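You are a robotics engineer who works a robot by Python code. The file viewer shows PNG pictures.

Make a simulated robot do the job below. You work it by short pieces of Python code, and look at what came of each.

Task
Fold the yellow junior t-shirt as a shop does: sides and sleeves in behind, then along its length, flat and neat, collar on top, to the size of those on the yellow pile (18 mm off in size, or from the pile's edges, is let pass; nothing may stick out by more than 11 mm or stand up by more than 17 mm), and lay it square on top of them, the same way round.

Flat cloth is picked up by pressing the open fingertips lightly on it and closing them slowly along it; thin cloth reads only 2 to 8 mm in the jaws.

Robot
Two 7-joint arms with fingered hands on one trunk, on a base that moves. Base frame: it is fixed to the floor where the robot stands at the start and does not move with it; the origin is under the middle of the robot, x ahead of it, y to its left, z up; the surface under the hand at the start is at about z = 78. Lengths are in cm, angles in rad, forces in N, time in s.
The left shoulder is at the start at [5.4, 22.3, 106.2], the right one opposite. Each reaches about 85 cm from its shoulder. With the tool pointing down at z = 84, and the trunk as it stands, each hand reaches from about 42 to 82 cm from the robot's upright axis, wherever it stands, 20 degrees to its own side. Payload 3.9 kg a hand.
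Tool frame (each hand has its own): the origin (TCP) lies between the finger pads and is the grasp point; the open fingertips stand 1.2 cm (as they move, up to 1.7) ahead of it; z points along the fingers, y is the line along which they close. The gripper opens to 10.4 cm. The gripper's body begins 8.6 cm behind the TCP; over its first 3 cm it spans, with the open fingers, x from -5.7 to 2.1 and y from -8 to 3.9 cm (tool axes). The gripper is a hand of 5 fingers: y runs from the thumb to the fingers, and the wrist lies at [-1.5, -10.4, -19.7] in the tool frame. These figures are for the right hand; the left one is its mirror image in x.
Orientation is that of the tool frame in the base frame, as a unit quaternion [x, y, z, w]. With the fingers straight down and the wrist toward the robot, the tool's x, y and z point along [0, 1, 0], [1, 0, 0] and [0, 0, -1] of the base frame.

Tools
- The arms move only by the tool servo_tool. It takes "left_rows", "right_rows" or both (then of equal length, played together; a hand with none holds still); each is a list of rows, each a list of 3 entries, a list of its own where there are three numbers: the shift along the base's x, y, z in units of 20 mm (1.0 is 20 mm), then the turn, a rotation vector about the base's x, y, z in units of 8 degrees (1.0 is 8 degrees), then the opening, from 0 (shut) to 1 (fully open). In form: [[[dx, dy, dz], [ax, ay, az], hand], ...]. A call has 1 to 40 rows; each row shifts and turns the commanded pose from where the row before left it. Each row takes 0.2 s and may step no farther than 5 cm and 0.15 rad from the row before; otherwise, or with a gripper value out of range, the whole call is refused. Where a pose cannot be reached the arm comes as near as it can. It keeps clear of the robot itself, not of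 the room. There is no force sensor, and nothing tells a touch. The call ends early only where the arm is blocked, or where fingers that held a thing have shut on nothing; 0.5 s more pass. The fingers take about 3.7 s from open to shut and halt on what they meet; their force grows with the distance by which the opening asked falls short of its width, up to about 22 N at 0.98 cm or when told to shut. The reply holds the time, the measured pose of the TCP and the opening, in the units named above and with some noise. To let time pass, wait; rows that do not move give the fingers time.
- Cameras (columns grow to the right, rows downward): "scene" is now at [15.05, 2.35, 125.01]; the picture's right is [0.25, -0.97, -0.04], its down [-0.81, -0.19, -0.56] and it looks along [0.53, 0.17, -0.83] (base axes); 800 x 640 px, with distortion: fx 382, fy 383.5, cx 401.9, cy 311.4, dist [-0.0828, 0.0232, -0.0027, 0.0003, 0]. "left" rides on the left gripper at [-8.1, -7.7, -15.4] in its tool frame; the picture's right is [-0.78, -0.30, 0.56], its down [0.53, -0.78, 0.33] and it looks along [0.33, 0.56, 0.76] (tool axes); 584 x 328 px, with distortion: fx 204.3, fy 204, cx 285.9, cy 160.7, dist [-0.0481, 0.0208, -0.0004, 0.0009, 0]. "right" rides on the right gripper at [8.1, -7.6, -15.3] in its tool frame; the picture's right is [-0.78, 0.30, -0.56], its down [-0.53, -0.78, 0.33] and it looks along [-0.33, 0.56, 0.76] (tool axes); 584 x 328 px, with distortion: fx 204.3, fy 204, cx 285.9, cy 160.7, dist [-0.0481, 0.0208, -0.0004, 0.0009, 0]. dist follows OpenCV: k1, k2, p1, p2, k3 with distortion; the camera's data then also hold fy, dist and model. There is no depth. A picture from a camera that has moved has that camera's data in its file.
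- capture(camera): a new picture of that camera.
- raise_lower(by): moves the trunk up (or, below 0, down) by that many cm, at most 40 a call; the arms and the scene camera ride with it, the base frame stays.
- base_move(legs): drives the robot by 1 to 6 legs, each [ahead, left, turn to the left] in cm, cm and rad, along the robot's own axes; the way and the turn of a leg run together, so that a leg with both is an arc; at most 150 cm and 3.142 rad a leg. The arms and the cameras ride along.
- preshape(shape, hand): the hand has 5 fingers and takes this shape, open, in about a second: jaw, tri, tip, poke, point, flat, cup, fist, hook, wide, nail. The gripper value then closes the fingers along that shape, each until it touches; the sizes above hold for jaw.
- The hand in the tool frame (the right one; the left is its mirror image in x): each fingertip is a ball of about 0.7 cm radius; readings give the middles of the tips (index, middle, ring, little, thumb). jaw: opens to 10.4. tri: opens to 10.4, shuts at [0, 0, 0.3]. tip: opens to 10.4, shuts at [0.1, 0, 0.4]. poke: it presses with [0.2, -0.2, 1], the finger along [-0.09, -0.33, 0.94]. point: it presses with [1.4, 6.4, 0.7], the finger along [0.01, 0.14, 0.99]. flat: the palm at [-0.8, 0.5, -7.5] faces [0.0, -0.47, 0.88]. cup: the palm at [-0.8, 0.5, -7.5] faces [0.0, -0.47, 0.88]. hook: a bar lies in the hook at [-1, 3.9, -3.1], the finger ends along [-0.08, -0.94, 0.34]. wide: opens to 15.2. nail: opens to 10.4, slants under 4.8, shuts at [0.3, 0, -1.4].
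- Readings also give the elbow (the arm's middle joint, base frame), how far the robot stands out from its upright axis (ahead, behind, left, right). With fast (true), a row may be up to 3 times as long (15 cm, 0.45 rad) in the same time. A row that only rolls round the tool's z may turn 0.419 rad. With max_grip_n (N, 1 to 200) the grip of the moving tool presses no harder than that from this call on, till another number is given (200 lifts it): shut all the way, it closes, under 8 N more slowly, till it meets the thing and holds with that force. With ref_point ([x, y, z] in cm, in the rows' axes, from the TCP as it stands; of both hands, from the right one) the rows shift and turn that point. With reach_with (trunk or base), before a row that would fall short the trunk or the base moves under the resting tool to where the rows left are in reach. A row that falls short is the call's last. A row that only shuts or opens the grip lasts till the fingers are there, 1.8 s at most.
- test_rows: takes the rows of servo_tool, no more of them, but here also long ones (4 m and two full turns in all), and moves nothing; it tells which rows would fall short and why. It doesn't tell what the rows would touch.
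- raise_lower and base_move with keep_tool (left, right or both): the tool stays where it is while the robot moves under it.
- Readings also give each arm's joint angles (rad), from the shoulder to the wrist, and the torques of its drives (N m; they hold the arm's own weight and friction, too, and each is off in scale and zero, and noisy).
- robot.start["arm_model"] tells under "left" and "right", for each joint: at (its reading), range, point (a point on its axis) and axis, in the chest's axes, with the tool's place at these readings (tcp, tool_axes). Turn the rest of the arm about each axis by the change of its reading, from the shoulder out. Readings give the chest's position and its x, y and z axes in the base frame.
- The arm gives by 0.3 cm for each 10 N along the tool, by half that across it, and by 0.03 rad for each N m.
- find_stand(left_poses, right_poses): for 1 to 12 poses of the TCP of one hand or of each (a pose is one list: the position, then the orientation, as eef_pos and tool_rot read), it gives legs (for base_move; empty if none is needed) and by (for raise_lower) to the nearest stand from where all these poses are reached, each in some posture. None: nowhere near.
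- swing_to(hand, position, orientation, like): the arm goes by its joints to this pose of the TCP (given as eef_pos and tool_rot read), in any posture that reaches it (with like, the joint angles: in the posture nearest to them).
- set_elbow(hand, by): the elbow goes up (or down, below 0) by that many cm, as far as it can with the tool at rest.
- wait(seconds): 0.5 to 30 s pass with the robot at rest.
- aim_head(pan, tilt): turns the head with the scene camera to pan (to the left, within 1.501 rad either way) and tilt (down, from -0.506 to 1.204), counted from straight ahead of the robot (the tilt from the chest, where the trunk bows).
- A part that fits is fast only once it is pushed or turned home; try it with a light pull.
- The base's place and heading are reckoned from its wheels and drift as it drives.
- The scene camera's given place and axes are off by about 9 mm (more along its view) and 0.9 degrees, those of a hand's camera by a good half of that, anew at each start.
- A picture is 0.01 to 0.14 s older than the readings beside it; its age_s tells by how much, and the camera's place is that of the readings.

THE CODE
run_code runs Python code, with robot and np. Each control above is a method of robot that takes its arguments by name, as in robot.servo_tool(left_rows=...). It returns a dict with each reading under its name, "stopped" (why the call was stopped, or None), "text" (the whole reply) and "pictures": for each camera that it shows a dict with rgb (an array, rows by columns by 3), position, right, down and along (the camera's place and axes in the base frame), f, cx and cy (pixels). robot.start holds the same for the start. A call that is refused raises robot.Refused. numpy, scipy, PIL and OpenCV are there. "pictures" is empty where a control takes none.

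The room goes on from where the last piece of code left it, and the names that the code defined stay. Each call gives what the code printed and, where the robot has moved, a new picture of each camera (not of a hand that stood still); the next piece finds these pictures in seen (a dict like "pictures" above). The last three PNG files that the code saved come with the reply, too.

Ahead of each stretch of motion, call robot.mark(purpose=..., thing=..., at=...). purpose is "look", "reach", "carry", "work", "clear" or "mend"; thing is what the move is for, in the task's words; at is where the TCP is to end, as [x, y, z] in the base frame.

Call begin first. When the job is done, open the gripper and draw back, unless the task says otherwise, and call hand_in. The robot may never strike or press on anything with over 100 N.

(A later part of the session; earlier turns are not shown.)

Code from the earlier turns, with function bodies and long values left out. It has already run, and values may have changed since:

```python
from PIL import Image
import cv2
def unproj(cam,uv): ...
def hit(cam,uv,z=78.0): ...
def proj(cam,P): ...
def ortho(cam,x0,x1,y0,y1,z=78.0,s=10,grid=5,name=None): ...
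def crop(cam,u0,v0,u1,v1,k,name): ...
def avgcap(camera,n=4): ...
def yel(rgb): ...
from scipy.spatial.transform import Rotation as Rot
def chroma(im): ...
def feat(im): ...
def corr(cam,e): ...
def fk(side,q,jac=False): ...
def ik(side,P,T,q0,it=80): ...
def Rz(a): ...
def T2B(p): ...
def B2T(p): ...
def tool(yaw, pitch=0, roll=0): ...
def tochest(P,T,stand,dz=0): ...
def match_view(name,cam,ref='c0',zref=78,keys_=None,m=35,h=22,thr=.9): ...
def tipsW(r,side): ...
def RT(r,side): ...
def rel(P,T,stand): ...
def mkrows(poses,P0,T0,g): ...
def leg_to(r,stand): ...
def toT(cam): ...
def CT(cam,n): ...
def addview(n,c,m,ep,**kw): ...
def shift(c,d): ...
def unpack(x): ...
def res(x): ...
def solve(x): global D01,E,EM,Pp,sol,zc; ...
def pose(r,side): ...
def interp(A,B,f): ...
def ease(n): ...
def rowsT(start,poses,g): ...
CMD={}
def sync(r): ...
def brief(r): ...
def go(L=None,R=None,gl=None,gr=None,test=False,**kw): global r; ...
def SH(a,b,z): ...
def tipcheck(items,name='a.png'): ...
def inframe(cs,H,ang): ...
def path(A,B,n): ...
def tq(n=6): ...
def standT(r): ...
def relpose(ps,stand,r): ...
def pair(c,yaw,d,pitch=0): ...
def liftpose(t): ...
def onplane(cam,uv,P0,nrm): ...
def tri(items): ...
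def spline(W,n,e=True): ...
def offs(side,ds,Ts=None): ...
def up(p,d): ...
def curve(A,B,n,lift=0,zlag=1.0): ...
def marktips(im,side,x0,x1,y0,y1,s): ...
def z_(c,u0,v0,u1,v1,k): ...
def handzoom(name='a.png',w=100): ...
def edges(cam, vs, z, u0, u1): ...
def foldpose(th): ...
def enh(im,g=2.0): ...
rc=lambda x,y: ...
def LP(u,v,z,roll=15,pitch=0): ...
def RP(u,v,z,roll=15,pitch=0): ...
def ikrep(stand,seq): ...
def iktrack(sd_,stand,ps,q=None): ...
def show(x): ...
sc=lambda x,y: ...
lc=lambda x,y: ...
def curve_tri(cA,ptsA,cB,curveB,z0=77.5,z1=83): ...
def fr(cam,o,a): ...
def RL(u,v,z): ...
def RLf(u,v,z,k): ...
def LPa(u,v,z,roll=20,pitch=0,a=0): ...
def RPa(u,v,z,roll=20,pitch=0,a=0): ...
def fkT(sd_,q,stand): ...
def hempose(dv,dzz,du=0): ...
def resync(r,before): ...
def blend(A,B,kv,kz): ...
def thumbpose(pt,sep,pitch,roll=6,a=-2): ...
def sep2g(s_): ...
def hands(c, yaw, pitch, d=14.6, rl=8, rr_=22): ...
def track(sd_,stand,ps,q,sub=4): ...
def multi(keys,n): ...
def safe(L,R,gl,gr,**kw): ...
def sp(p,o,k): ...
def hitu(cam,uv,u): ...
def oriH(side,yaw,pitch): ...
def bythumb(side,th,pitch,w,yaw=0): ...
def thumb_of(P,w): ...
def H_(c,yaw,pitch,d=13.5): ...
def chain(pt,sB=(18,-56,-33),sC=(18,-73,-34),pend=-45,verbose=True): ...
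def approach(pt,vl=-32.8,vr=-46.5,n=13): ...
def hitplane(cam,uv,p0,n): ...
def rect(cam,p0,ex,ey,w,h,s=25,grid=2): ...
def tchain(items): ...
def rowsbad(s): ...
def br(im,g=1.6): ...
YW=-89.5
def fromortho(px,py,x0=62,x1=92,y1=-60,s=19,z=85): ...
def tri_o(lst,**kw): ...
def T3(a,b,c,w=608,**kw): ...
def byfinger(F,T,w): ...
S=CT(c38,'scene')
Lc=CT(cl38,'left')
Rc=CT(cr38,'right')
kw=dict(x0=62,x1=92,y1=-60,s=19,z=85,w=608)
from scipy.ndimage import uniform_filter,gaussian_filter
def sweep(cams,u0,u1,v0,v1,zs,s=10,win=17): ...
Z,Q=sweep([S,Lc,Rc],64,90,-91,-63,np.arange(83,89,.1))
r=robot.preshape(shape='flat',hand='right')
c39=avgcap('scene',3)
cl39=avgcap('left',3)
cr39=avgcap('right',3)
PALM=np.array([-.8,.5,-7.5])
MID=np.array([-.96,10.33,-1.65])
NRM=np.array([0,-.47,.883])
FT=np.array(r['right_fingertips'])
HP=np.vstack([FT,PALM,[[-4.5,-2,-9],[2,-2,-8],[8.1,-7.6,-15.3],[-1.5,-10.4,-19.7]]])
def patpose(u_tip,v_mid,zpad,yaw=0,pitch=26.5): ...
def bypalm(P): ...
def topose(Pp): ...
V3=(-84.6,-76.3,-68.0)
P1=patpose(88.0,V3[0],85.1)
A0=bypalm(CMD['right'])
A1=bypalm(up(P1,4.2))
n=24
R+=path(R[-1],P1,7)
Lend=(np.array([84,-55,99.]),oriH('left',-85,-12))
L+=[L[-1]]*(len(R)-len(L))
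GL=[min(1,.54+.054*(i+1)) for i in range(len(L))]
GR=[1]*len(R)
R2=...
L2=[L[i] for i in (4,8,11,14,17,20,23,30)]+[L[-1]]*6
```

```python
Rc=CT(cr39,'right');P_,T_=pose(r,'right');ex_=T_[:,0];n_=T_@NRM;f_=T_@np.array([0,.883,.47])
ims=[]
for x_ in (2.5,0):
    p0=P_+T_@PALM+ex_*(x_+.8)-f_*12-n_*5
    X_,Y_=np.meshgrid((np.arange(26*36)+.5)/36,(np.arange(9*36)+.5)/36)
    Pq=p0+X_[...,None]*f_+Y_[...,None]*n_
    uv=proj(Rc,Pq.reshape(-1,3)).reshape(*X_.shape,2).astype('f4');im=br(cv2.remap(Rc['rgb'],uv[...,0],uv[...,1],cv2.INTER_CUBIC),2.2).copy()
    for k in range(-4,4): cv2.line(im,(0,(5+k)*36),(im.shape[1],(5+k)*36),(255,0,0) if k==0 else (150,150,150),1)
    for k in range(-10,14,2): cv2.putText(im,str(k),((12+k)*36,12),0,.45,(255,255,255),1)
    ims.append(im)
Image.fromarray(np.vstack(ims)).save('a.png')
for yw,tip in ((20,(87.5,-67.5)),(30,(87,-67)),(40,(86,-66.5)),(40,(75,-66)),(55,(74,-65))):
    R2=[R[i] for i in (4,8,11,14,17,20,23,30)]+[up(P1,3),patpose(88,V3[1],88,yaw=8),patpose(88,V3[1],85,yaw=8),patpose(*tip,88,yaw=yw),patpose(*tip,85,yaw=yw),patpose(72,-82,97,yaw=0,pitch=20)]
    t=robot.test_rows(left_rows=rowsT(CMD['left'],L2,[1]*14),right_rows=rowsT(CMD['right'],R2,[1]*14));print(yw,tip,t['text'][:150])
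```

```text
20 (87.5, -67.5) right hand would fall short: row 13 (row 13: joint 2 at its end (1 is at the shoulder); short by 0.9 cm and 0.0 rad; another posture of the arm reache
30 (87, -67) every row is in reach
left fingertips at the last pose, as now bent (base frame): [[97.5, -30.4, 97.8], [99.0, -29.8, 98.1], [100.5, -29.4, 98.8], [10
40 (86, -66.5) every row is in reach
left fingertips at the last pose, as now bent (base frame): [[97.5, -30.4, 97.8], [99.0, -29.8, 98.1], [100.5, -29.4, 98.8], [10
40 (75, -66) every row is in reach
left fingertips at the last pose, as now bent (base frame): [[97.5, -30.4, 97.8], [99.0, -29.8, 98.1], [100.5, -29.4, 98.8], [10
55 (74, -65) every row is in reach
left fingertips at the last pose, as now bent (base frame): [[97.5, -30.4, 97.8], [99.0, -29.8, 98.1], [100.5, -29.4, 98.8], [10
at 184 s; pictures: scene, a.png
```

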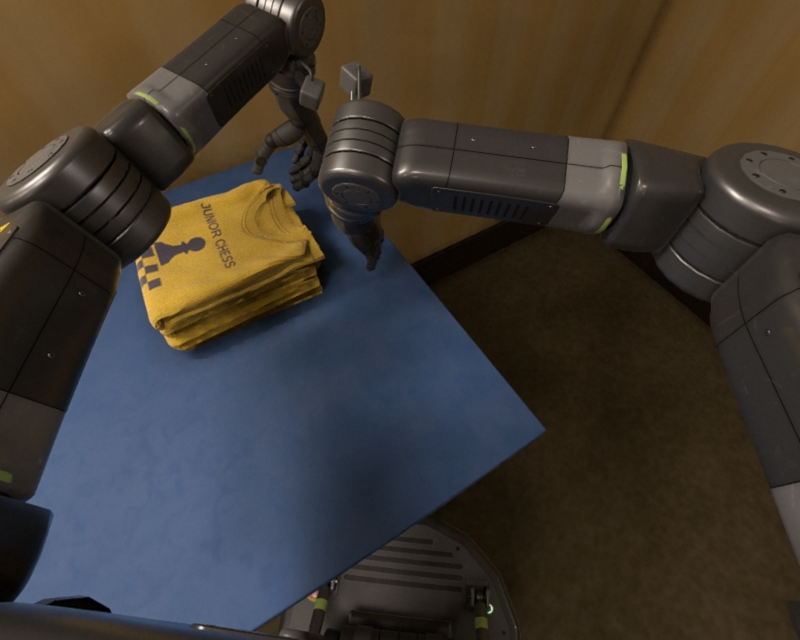

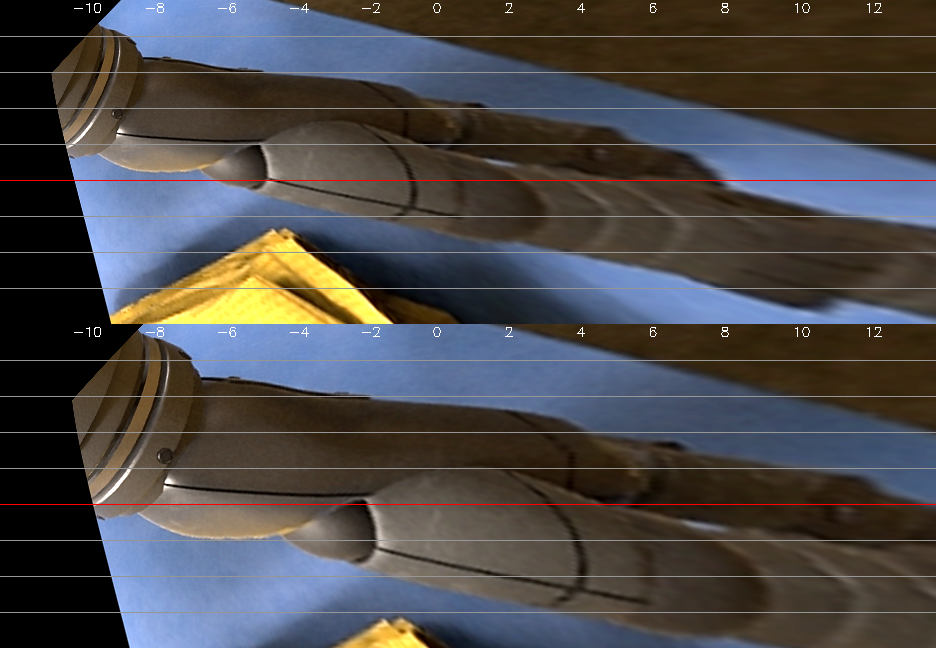

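```python
robot.mark(purpose='work',thing='folded yellow t-shirt on the pile (pat it flat)',at=T2B(P1[0]).tolist())
safe(L,R,GL,GR)
print(B2T(tipsW(r,'right')).round(2),r['right_elbow'])
c40=avgcap('scene',3);cl40=avgcap('left',3);cr40=avgcap('right',3)
Image.fromarray(br(z_(c40,110,140,400,400,4),1.3)).save('a.png')
Image.fromarray(br(np.hstack([cv2.resize(cl40['rgb'],None,fx=1.6,fy=1.6),cv2.resize(cr40['rgb'],None,fx=1.6,fy=1.6)]),1.4)).save('b.png')
```

```text
every row is in reach
left fingertips at the last pose, as now bent (base frame): [[97.5, -30.4, 97.8], [99.0, -29.8, 98.1], [100.4, -29.4, 98.8], [101.8, -29.5, 100.2], [95.4, -23.8, 99.5]]
right fingertips at the last pose, as now bent (base frame): [[107.7, -52.3, 86.1], [109.3, -54.1, 86.0], [109.1, -56.5, 85.9], [107.4, -59.3, 86.2], [102.1, -50.4, 86.1]]
t 191.0 stopped None chest [39.73, -62.42, 106.83]
left [ 84.02 -54.96  98.99] err [ 0.02  0.04 -0.01] [ 0.2 -0.3  0.7] w 10.19 q [1.433, 1.47, -0.787, 1.56, 1.695, -1.62, -0.801] 
   tips [[-0.56, 5.94, 0.32], [1.06, 5.95, 0.44], [2.8, 6.0, 0.17], [4.26, 5.67, -1.9], [0.09, -6.03, 0.19]] tq [7.03, 4.25, 6.97, 2.26, 0.1, 0.72, 0.09]
right [ 79.48 -83.54  79.75] err [-0.01  0.1   0.04] [-0.2 -0.3  0.1] w 0.0 q [1.419, -0.182, -1.625, 1.178, 0.265, -0.782, 1.244] 
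   tips [[1.15, 9.64, -2.29], [-1.13, 10.6, -1.93], [-3.23, 9.73, -2.41], [-5.41, 7.57, -3.63], [4.08, 5.7, -4.65]] tq [21.82, -2.66, 8.58, 1.81, -0.82, 0.25, -0.02]
[[ 87.05 -82.35  86.14]
 [ 88.07 -84.63  86.25]
 [ 87.08 -86.73  86.3 ]
 [ 84.61 -88.92  86.42]
 [ 82.46 -79.43  86.46]] [67.0, -87.8, 96.7]
at 191 s; pictures: scene, right, left, a.png, b.png
```

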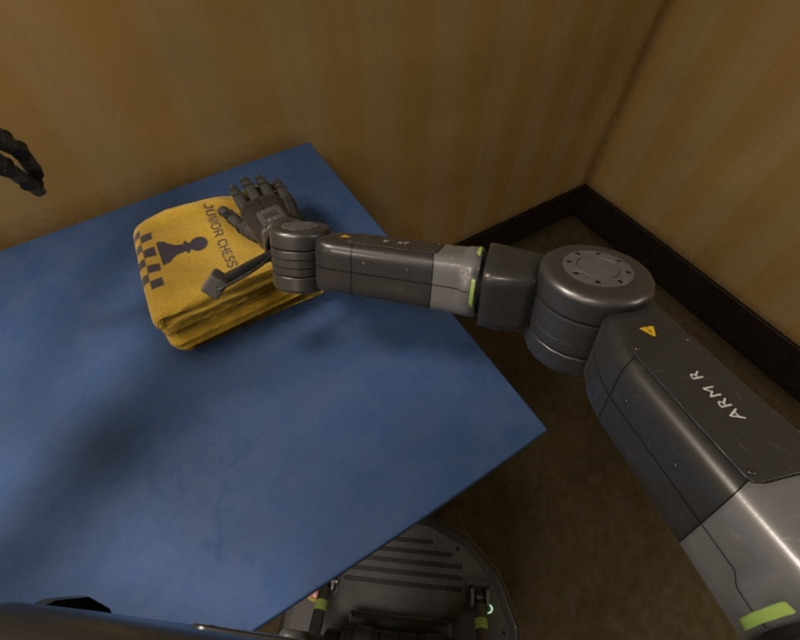

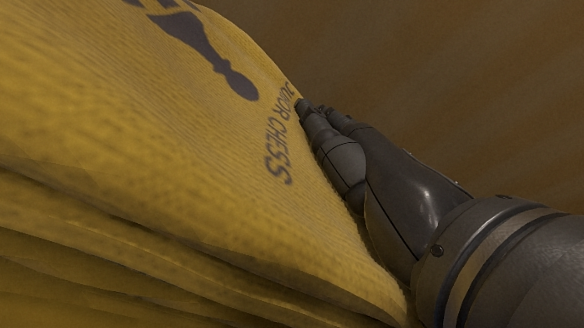

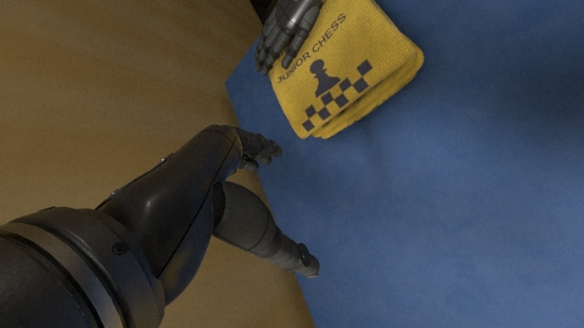

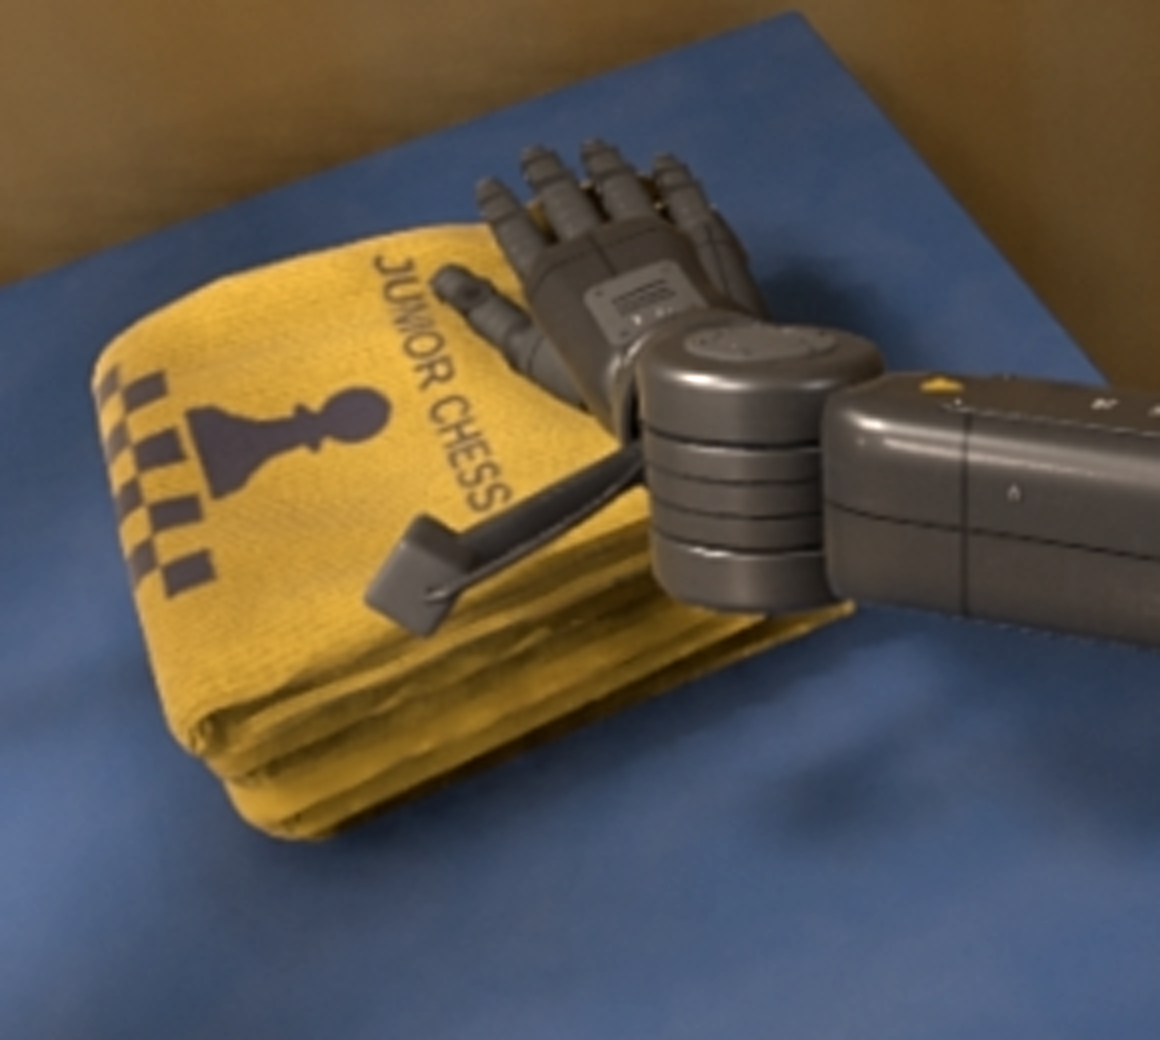

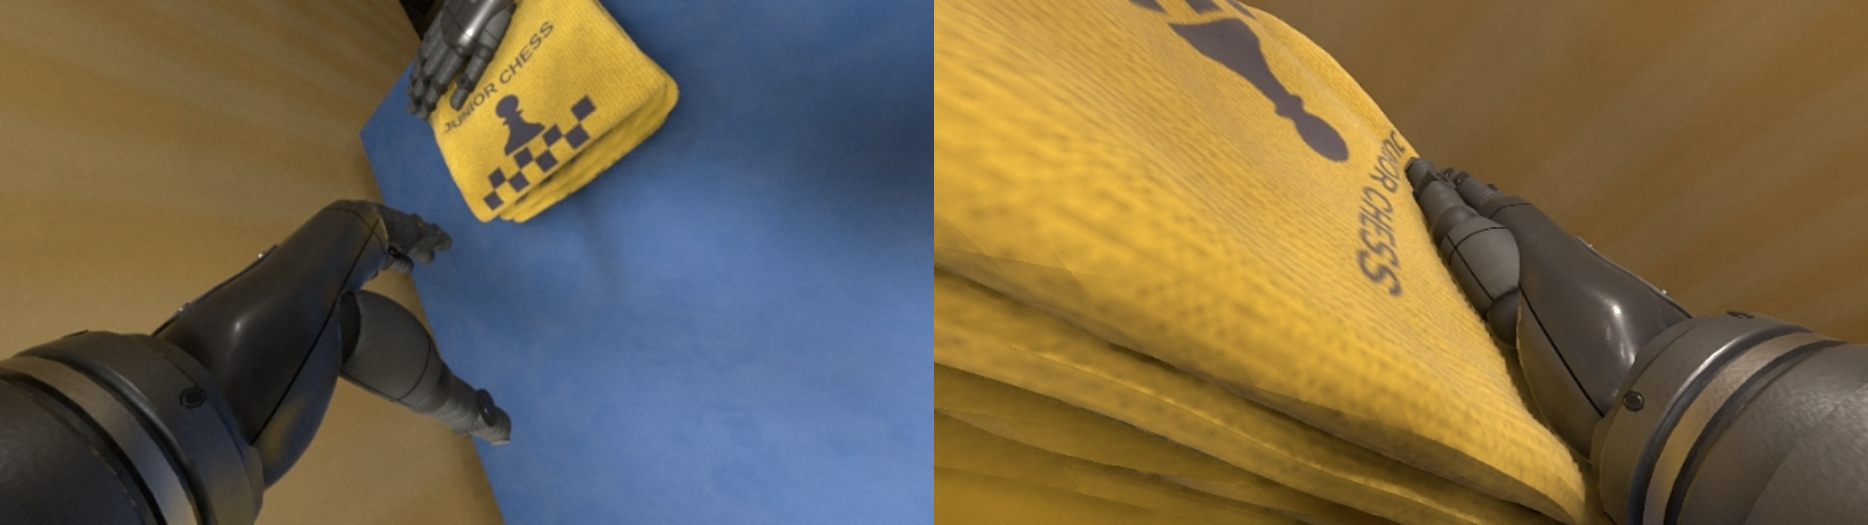

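```python
c40=avgcap('scene',6);cl40=avgcap('left',6);cr40=avgcap('right',4)
S=CT(c40,'scene');Lc=CT(cl40,'left');Rc=CT(cr40,'right')
print(S['position'],Lc['position'],Rc['position'])
ims=[br(ortho(c_,64,92,-80,-60,z=86,s=32,grid=2),1.25) for c_ in (S,Lc)]
Image.fromarray(np.hstack(ims)).save('a.png');print(ims[0].shape)
Image.fromarray(rect(Rc,[85,-60,92],np.array([0,-1.,0]),np.array([0,0,-1.]),30,10,s=40,grid=1)).save('b.png')
Image.fromarray(rect(Lc,[91,-66,92],np.array([-1.,0,0]),np.array([0,0,-1.]),28,16,s=40,grid=1)).save('c.png')
```

```text
[ 29.592 -79.121 124.858] [ 71.972 -51.219 113.895] [ 64.56  -74.937  89.96 ]
(896, 640, 3)
at 191 s; pictures: a.png, b.png, c.png
```

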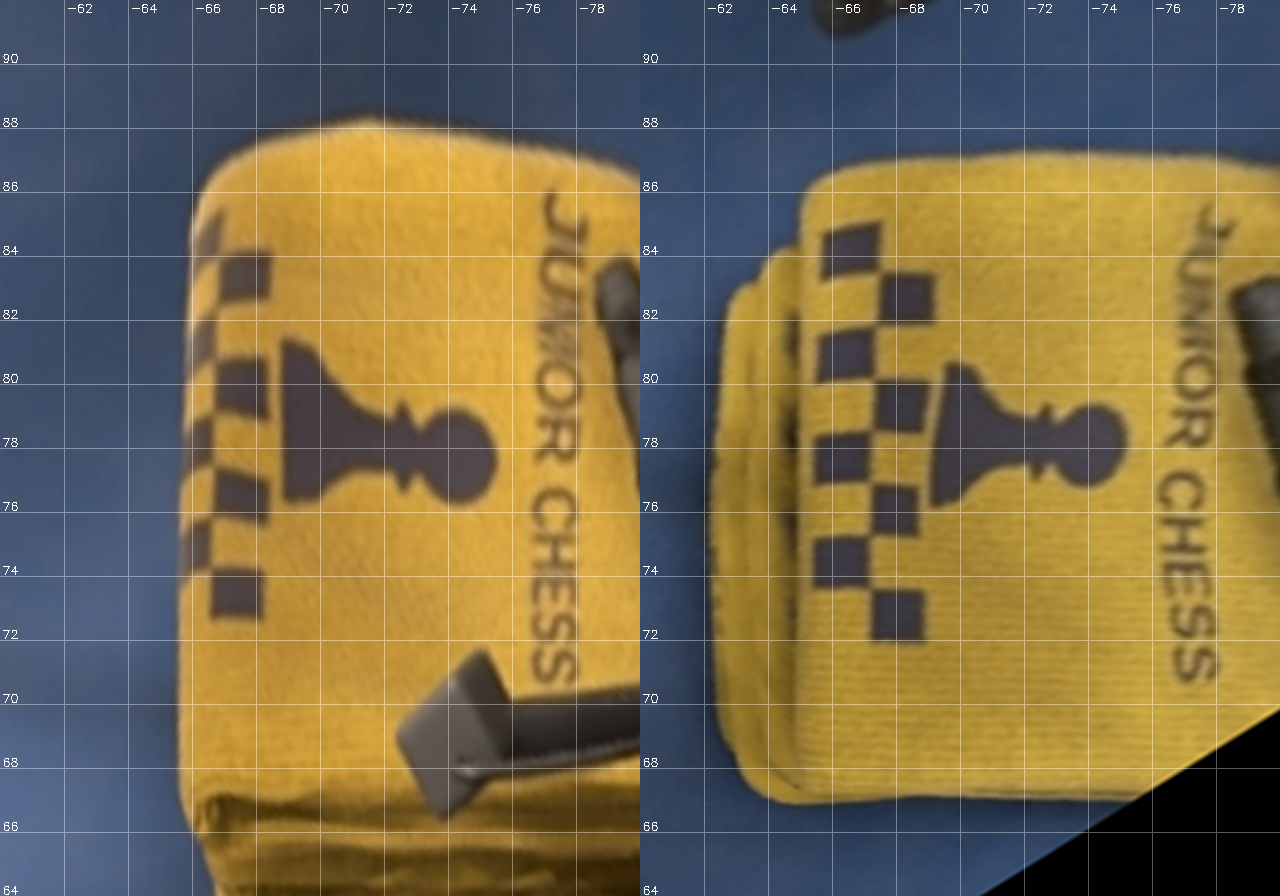

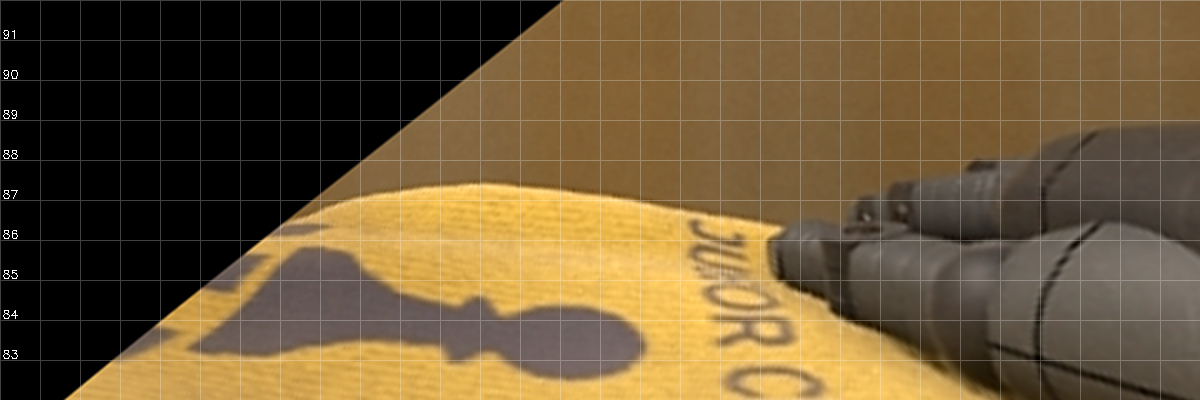

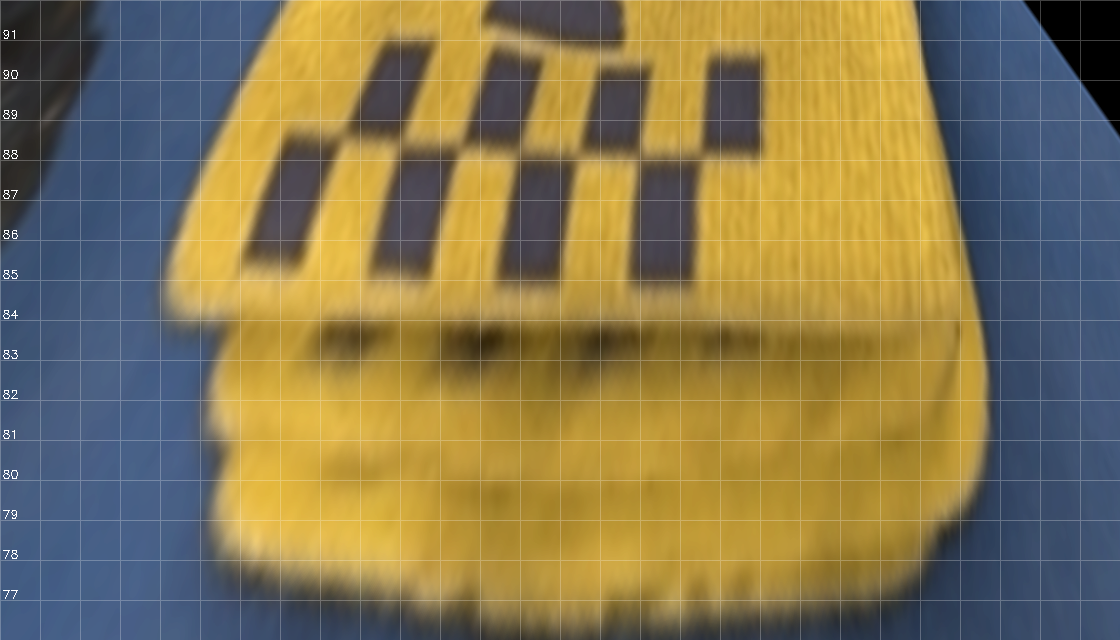

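```python
ZP=84.7
P1b=patpose(88.0,V3[0],ZP);P2=patpose(88,-75.3,ZP,yaw=12);P3=patpose(86.6,-66.3,ZP,yaw=35)
def hop(A,B,n,h=3.6):
    a=bypalm(A);b=bypalm(B);out=[]
    for i in range(1,n+1):
        t=i/n;x=np.clip((t-.24)/.52,0,1);x=x*x*(3-2*x)
        p=interp(a,b,x);P=p[0].copy();P[2]+=h*min(1,1.12*np.sin(np.pi*t)**1.15) if i<n else 0
        out.append(topose((P,p[1])))
    return out
R=[P1b,P1b]+hop(P1b,P2,12)+[P2]+hop(P2,P3,12)+[P3]
Pout=patpose(72,-87,94.5,yaw=15,pitch=24)
R+=[topose(p) for p in multi([bypalm(P3),bypalm(up(P3,3.5)),bypalm(patpose(83,-72,91.8,yaw=29,pitch=26)),bypalm(Pout)],12)]
print(len(R));print(np.array([ (p[0]+p[1]@MID) for p in R]).round(1).tolist())
robot.mark(purpose='work',thing='folded yellow t-shirt on the pile (pat it flat)',at=T2B(P3[0]).tolist())
safe(None,R,None,[1]*len(R))
c41=avgcap('scene',6);cl41=avgcap('left',6);cr41=avgcap('right',6)
S=CT(c41,'scene');Lc=CT(cl41,'left');Rc=CT(cr41,'right');print(S['position'],Lc['position'],Rc['position'])
Image.fromarray(br(z_(c41,120,165,345,360,6),1.3)).save('a.png')
Image.fromarray(np.hstack([br(ortho(c_,62,92,-92,-60,z=85.5,s=26,grid=2),1.25) for c_ in (S,Lc)])).save('b.png')
Image.fromarray(rect(Rc,[85,-58,92],np.array([0,-1.,0]),np.array([0,0,-1.]),38,26,s=34,grid=1)).save('c.png')
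```

```text
40
[[88.0, -84.6, 85.4], [88.0, -84.6, 85.4], [88.0, -84.6, 86.3], [88.0, -84.6, 87.2], [88.0, -84.6, 88.1], [88.0, -83.8, 88.8], [88.0, -82.1, 89.0], [88.1, -79.9, 89.0], [88.0, -77.8, 89.0], [88.0, -76.1, 88.8], [88.0, -75.3, 88.1], [88.0, -75.3, 87.2], [88.0, -75.3, 86.3], [88.0, -75.3, 85.4], [88.0, -75.3, 85.4], [88.0, -75.3, 86.3], [88.0, -75.3, 87.2], [88.0, -75.3, 88.1], [87.9, -74.5, 88.8], [87.8, -72.8, 89.0], [87.5, -70.7, 89.0], [87.1, -68.6, 89.0], [86.8, -67.0, 88.8], [86.6, -66.3, 88.1], [86.6, -66.3, 87.2], [86.6, -66.3, 86.3], [86.6, -66.3, 85.4], [86.6, -66.3, 85.4], [86.6, -66.3, 87.0], [86.6, -66.3, 88.8], [86.1, -67.3, 90.3], [84.6, -69.7, 91.7], [82.8, -72.3, 92.6], [81.1, -74.7, 93.3], [79.4, -77.2, 94.0], [77.7, -79.6, 94.5], [76.0, -81.9, 94.9], [74.4, -83.9, 95.1], [73.0, -85.7, 95.2], [72.0, -87.0, 95.2]]
every row is in reach
right fingertips at the last pose, as now bent (base frame): [[92.8, -59.9, 95.6], [94.9, -61.2, 95.6], [95.3, -63.6, 95.7], [94.3, -66.7, 95.9], [87.5, -59.9, 96.1]]
t 199.6 stopped None chest [39.69, -62.51, 106.83]
left [ 84.04 -54.93  98.98] err [ 0.04  0.07 -0.02] [ 0.2 -0.3  0.7] w 10.19 q [1.433, 1.47, -0.787, 1.557, 1.696, -1.618, -0.805] 
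   tips [[-0.56, 5.94, 0.32], [1.06, 5.95, 0.44], [2.8, 6.0, 0.17], [4.26, 5.67, -1.9], [0.09, -6.03, 0.19]] tq [7.21, 4.12, 7.17, 2.51, 0.14, 0.65, 0.08]
right [ 63.28 -88.25  89.57] err [-0.    0.09  0.08] [-0.3 -0.1 -0.2] w 9.6 q [1.454, 0.333, -1.386, 1.974, 0.618, -0.962, 0.869] 
   tips [[1.16, 9.67, -2.5], [-1.13, 10.6, -1.93], [-3.27, 9.75, -2.4], [-5.41, 7.57, -3.63], [4.08, 5.7, -4.65]] tq [20.82, -1.16, 9.27, 1.09, -0.7, 0.56, 0.03]
[ 29.505 -79.198 124.847] [ 71.971 -51.188 113.895] [ 47.131 -83.557 100.48 ]
at 200 s; pictures: scene, right, a.png, b.png, c.png
```

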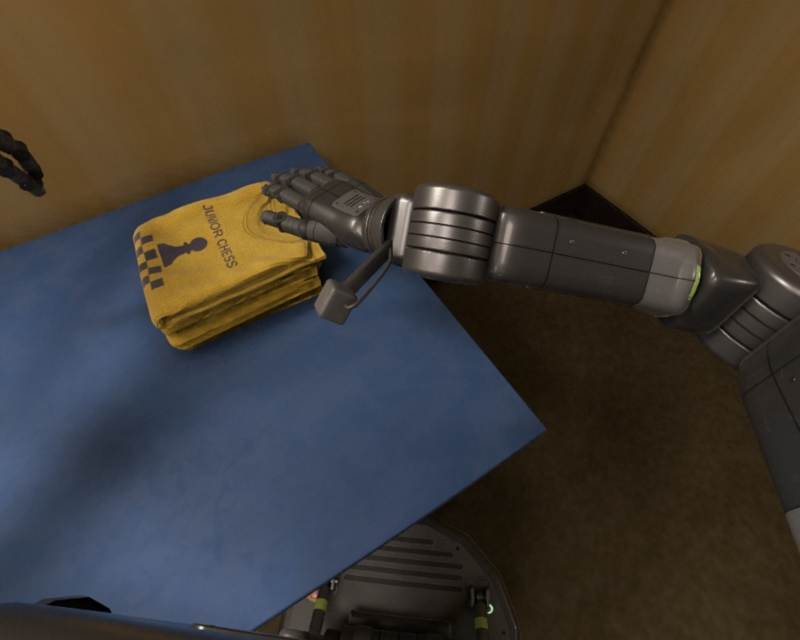

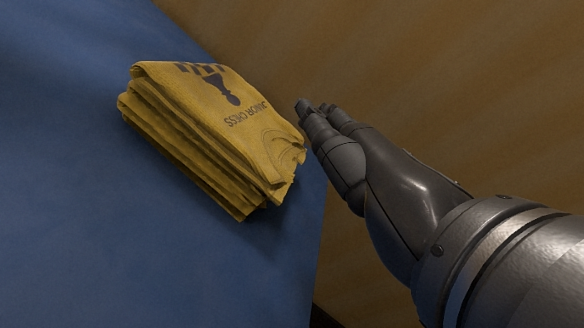

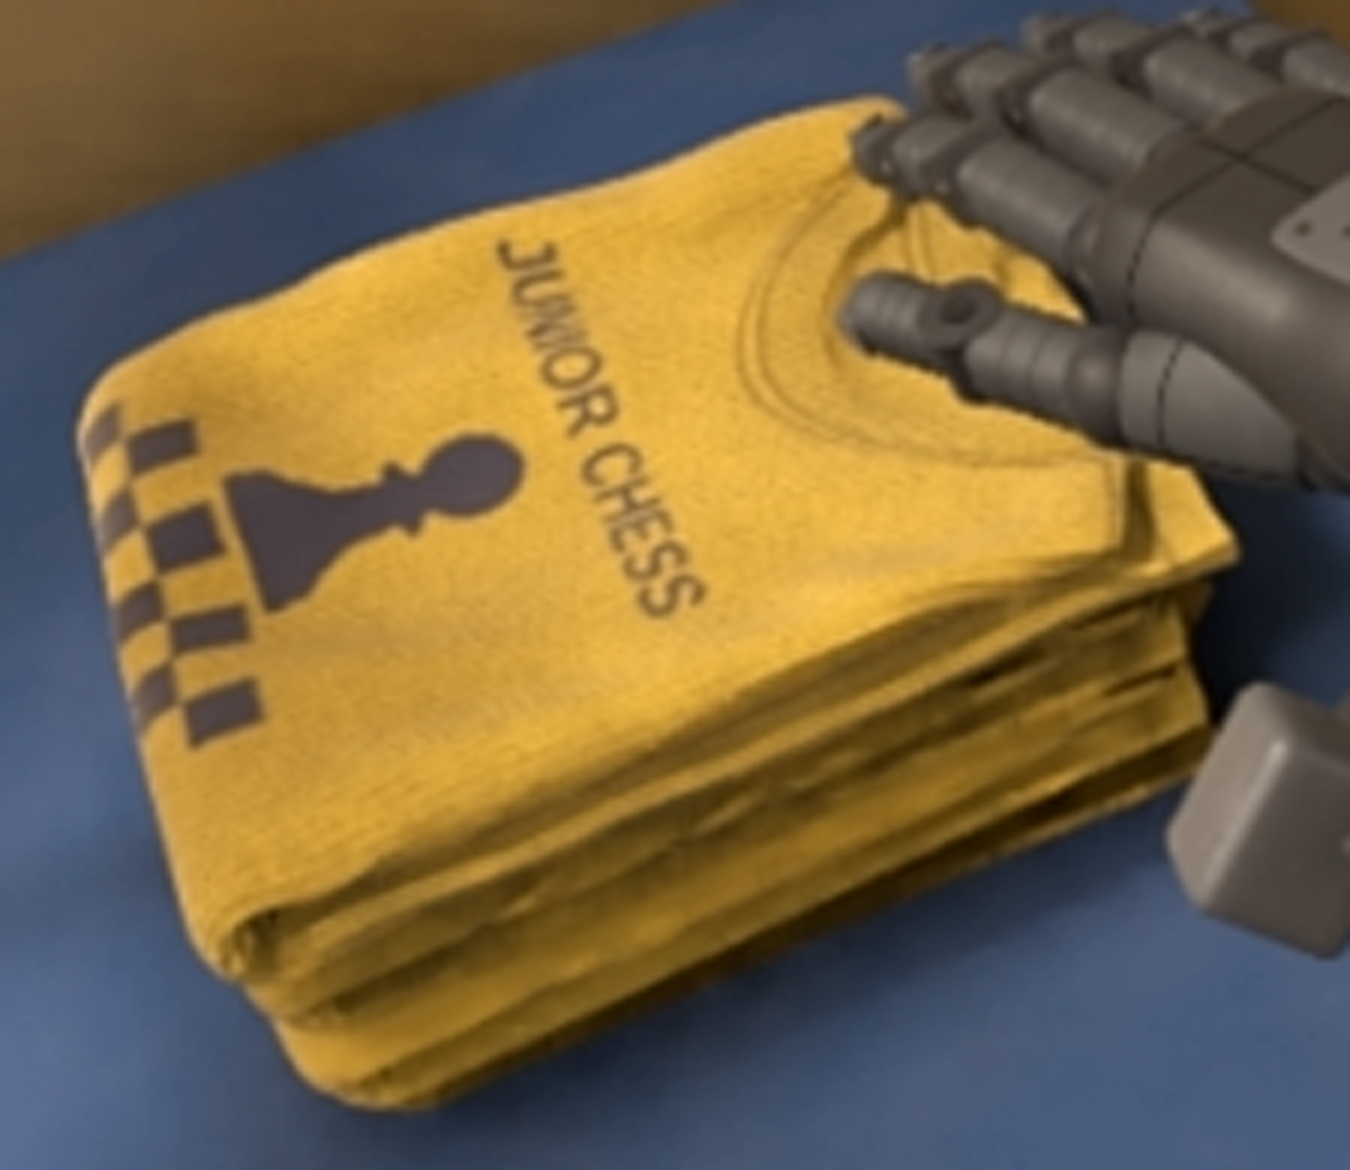

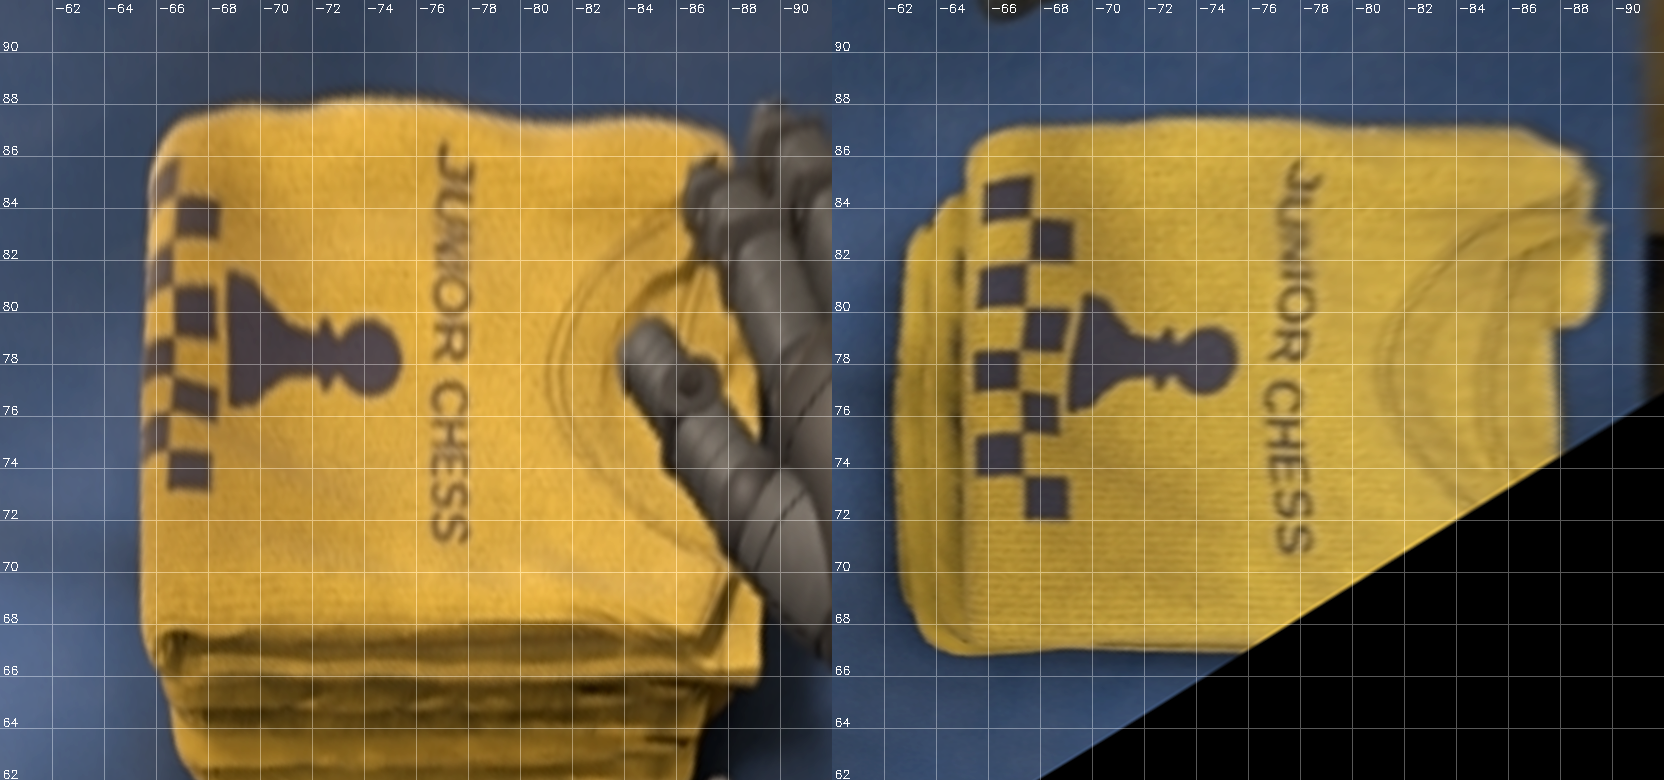

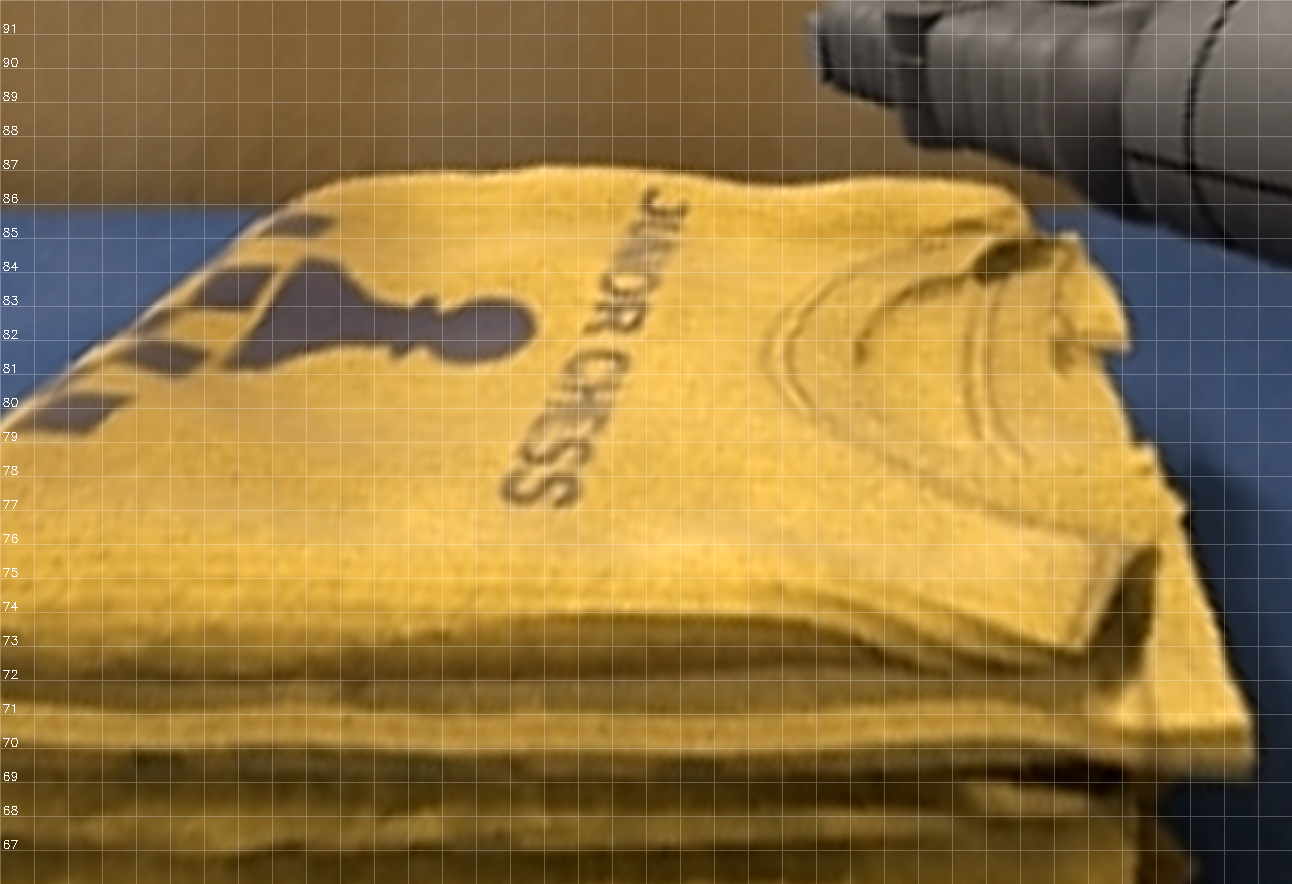

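```python
a=rect(Rc,[67.0,-62,90],np.array([0,-1.,0]),np.array([0,0,-1.]),30,13,s=45,grid=1)
b=rect(S,[67.0,-62,90],np.array([0,-1.,0]),np.array([0,0,-1.]),30,13,s=45,grid=1)
Image.fromarray(np.vstack([a,b])).save('a.png')
Image.fromarray(br(z_(cr41,110,50,320,230,7),1.5)).save('b.png')
Image.fromarray(br(z_(cl41,250,0,430,145,8),1.3)).save('c.png')
```

```text
at 200 s; pictures: a.png, b.png, c.png
```

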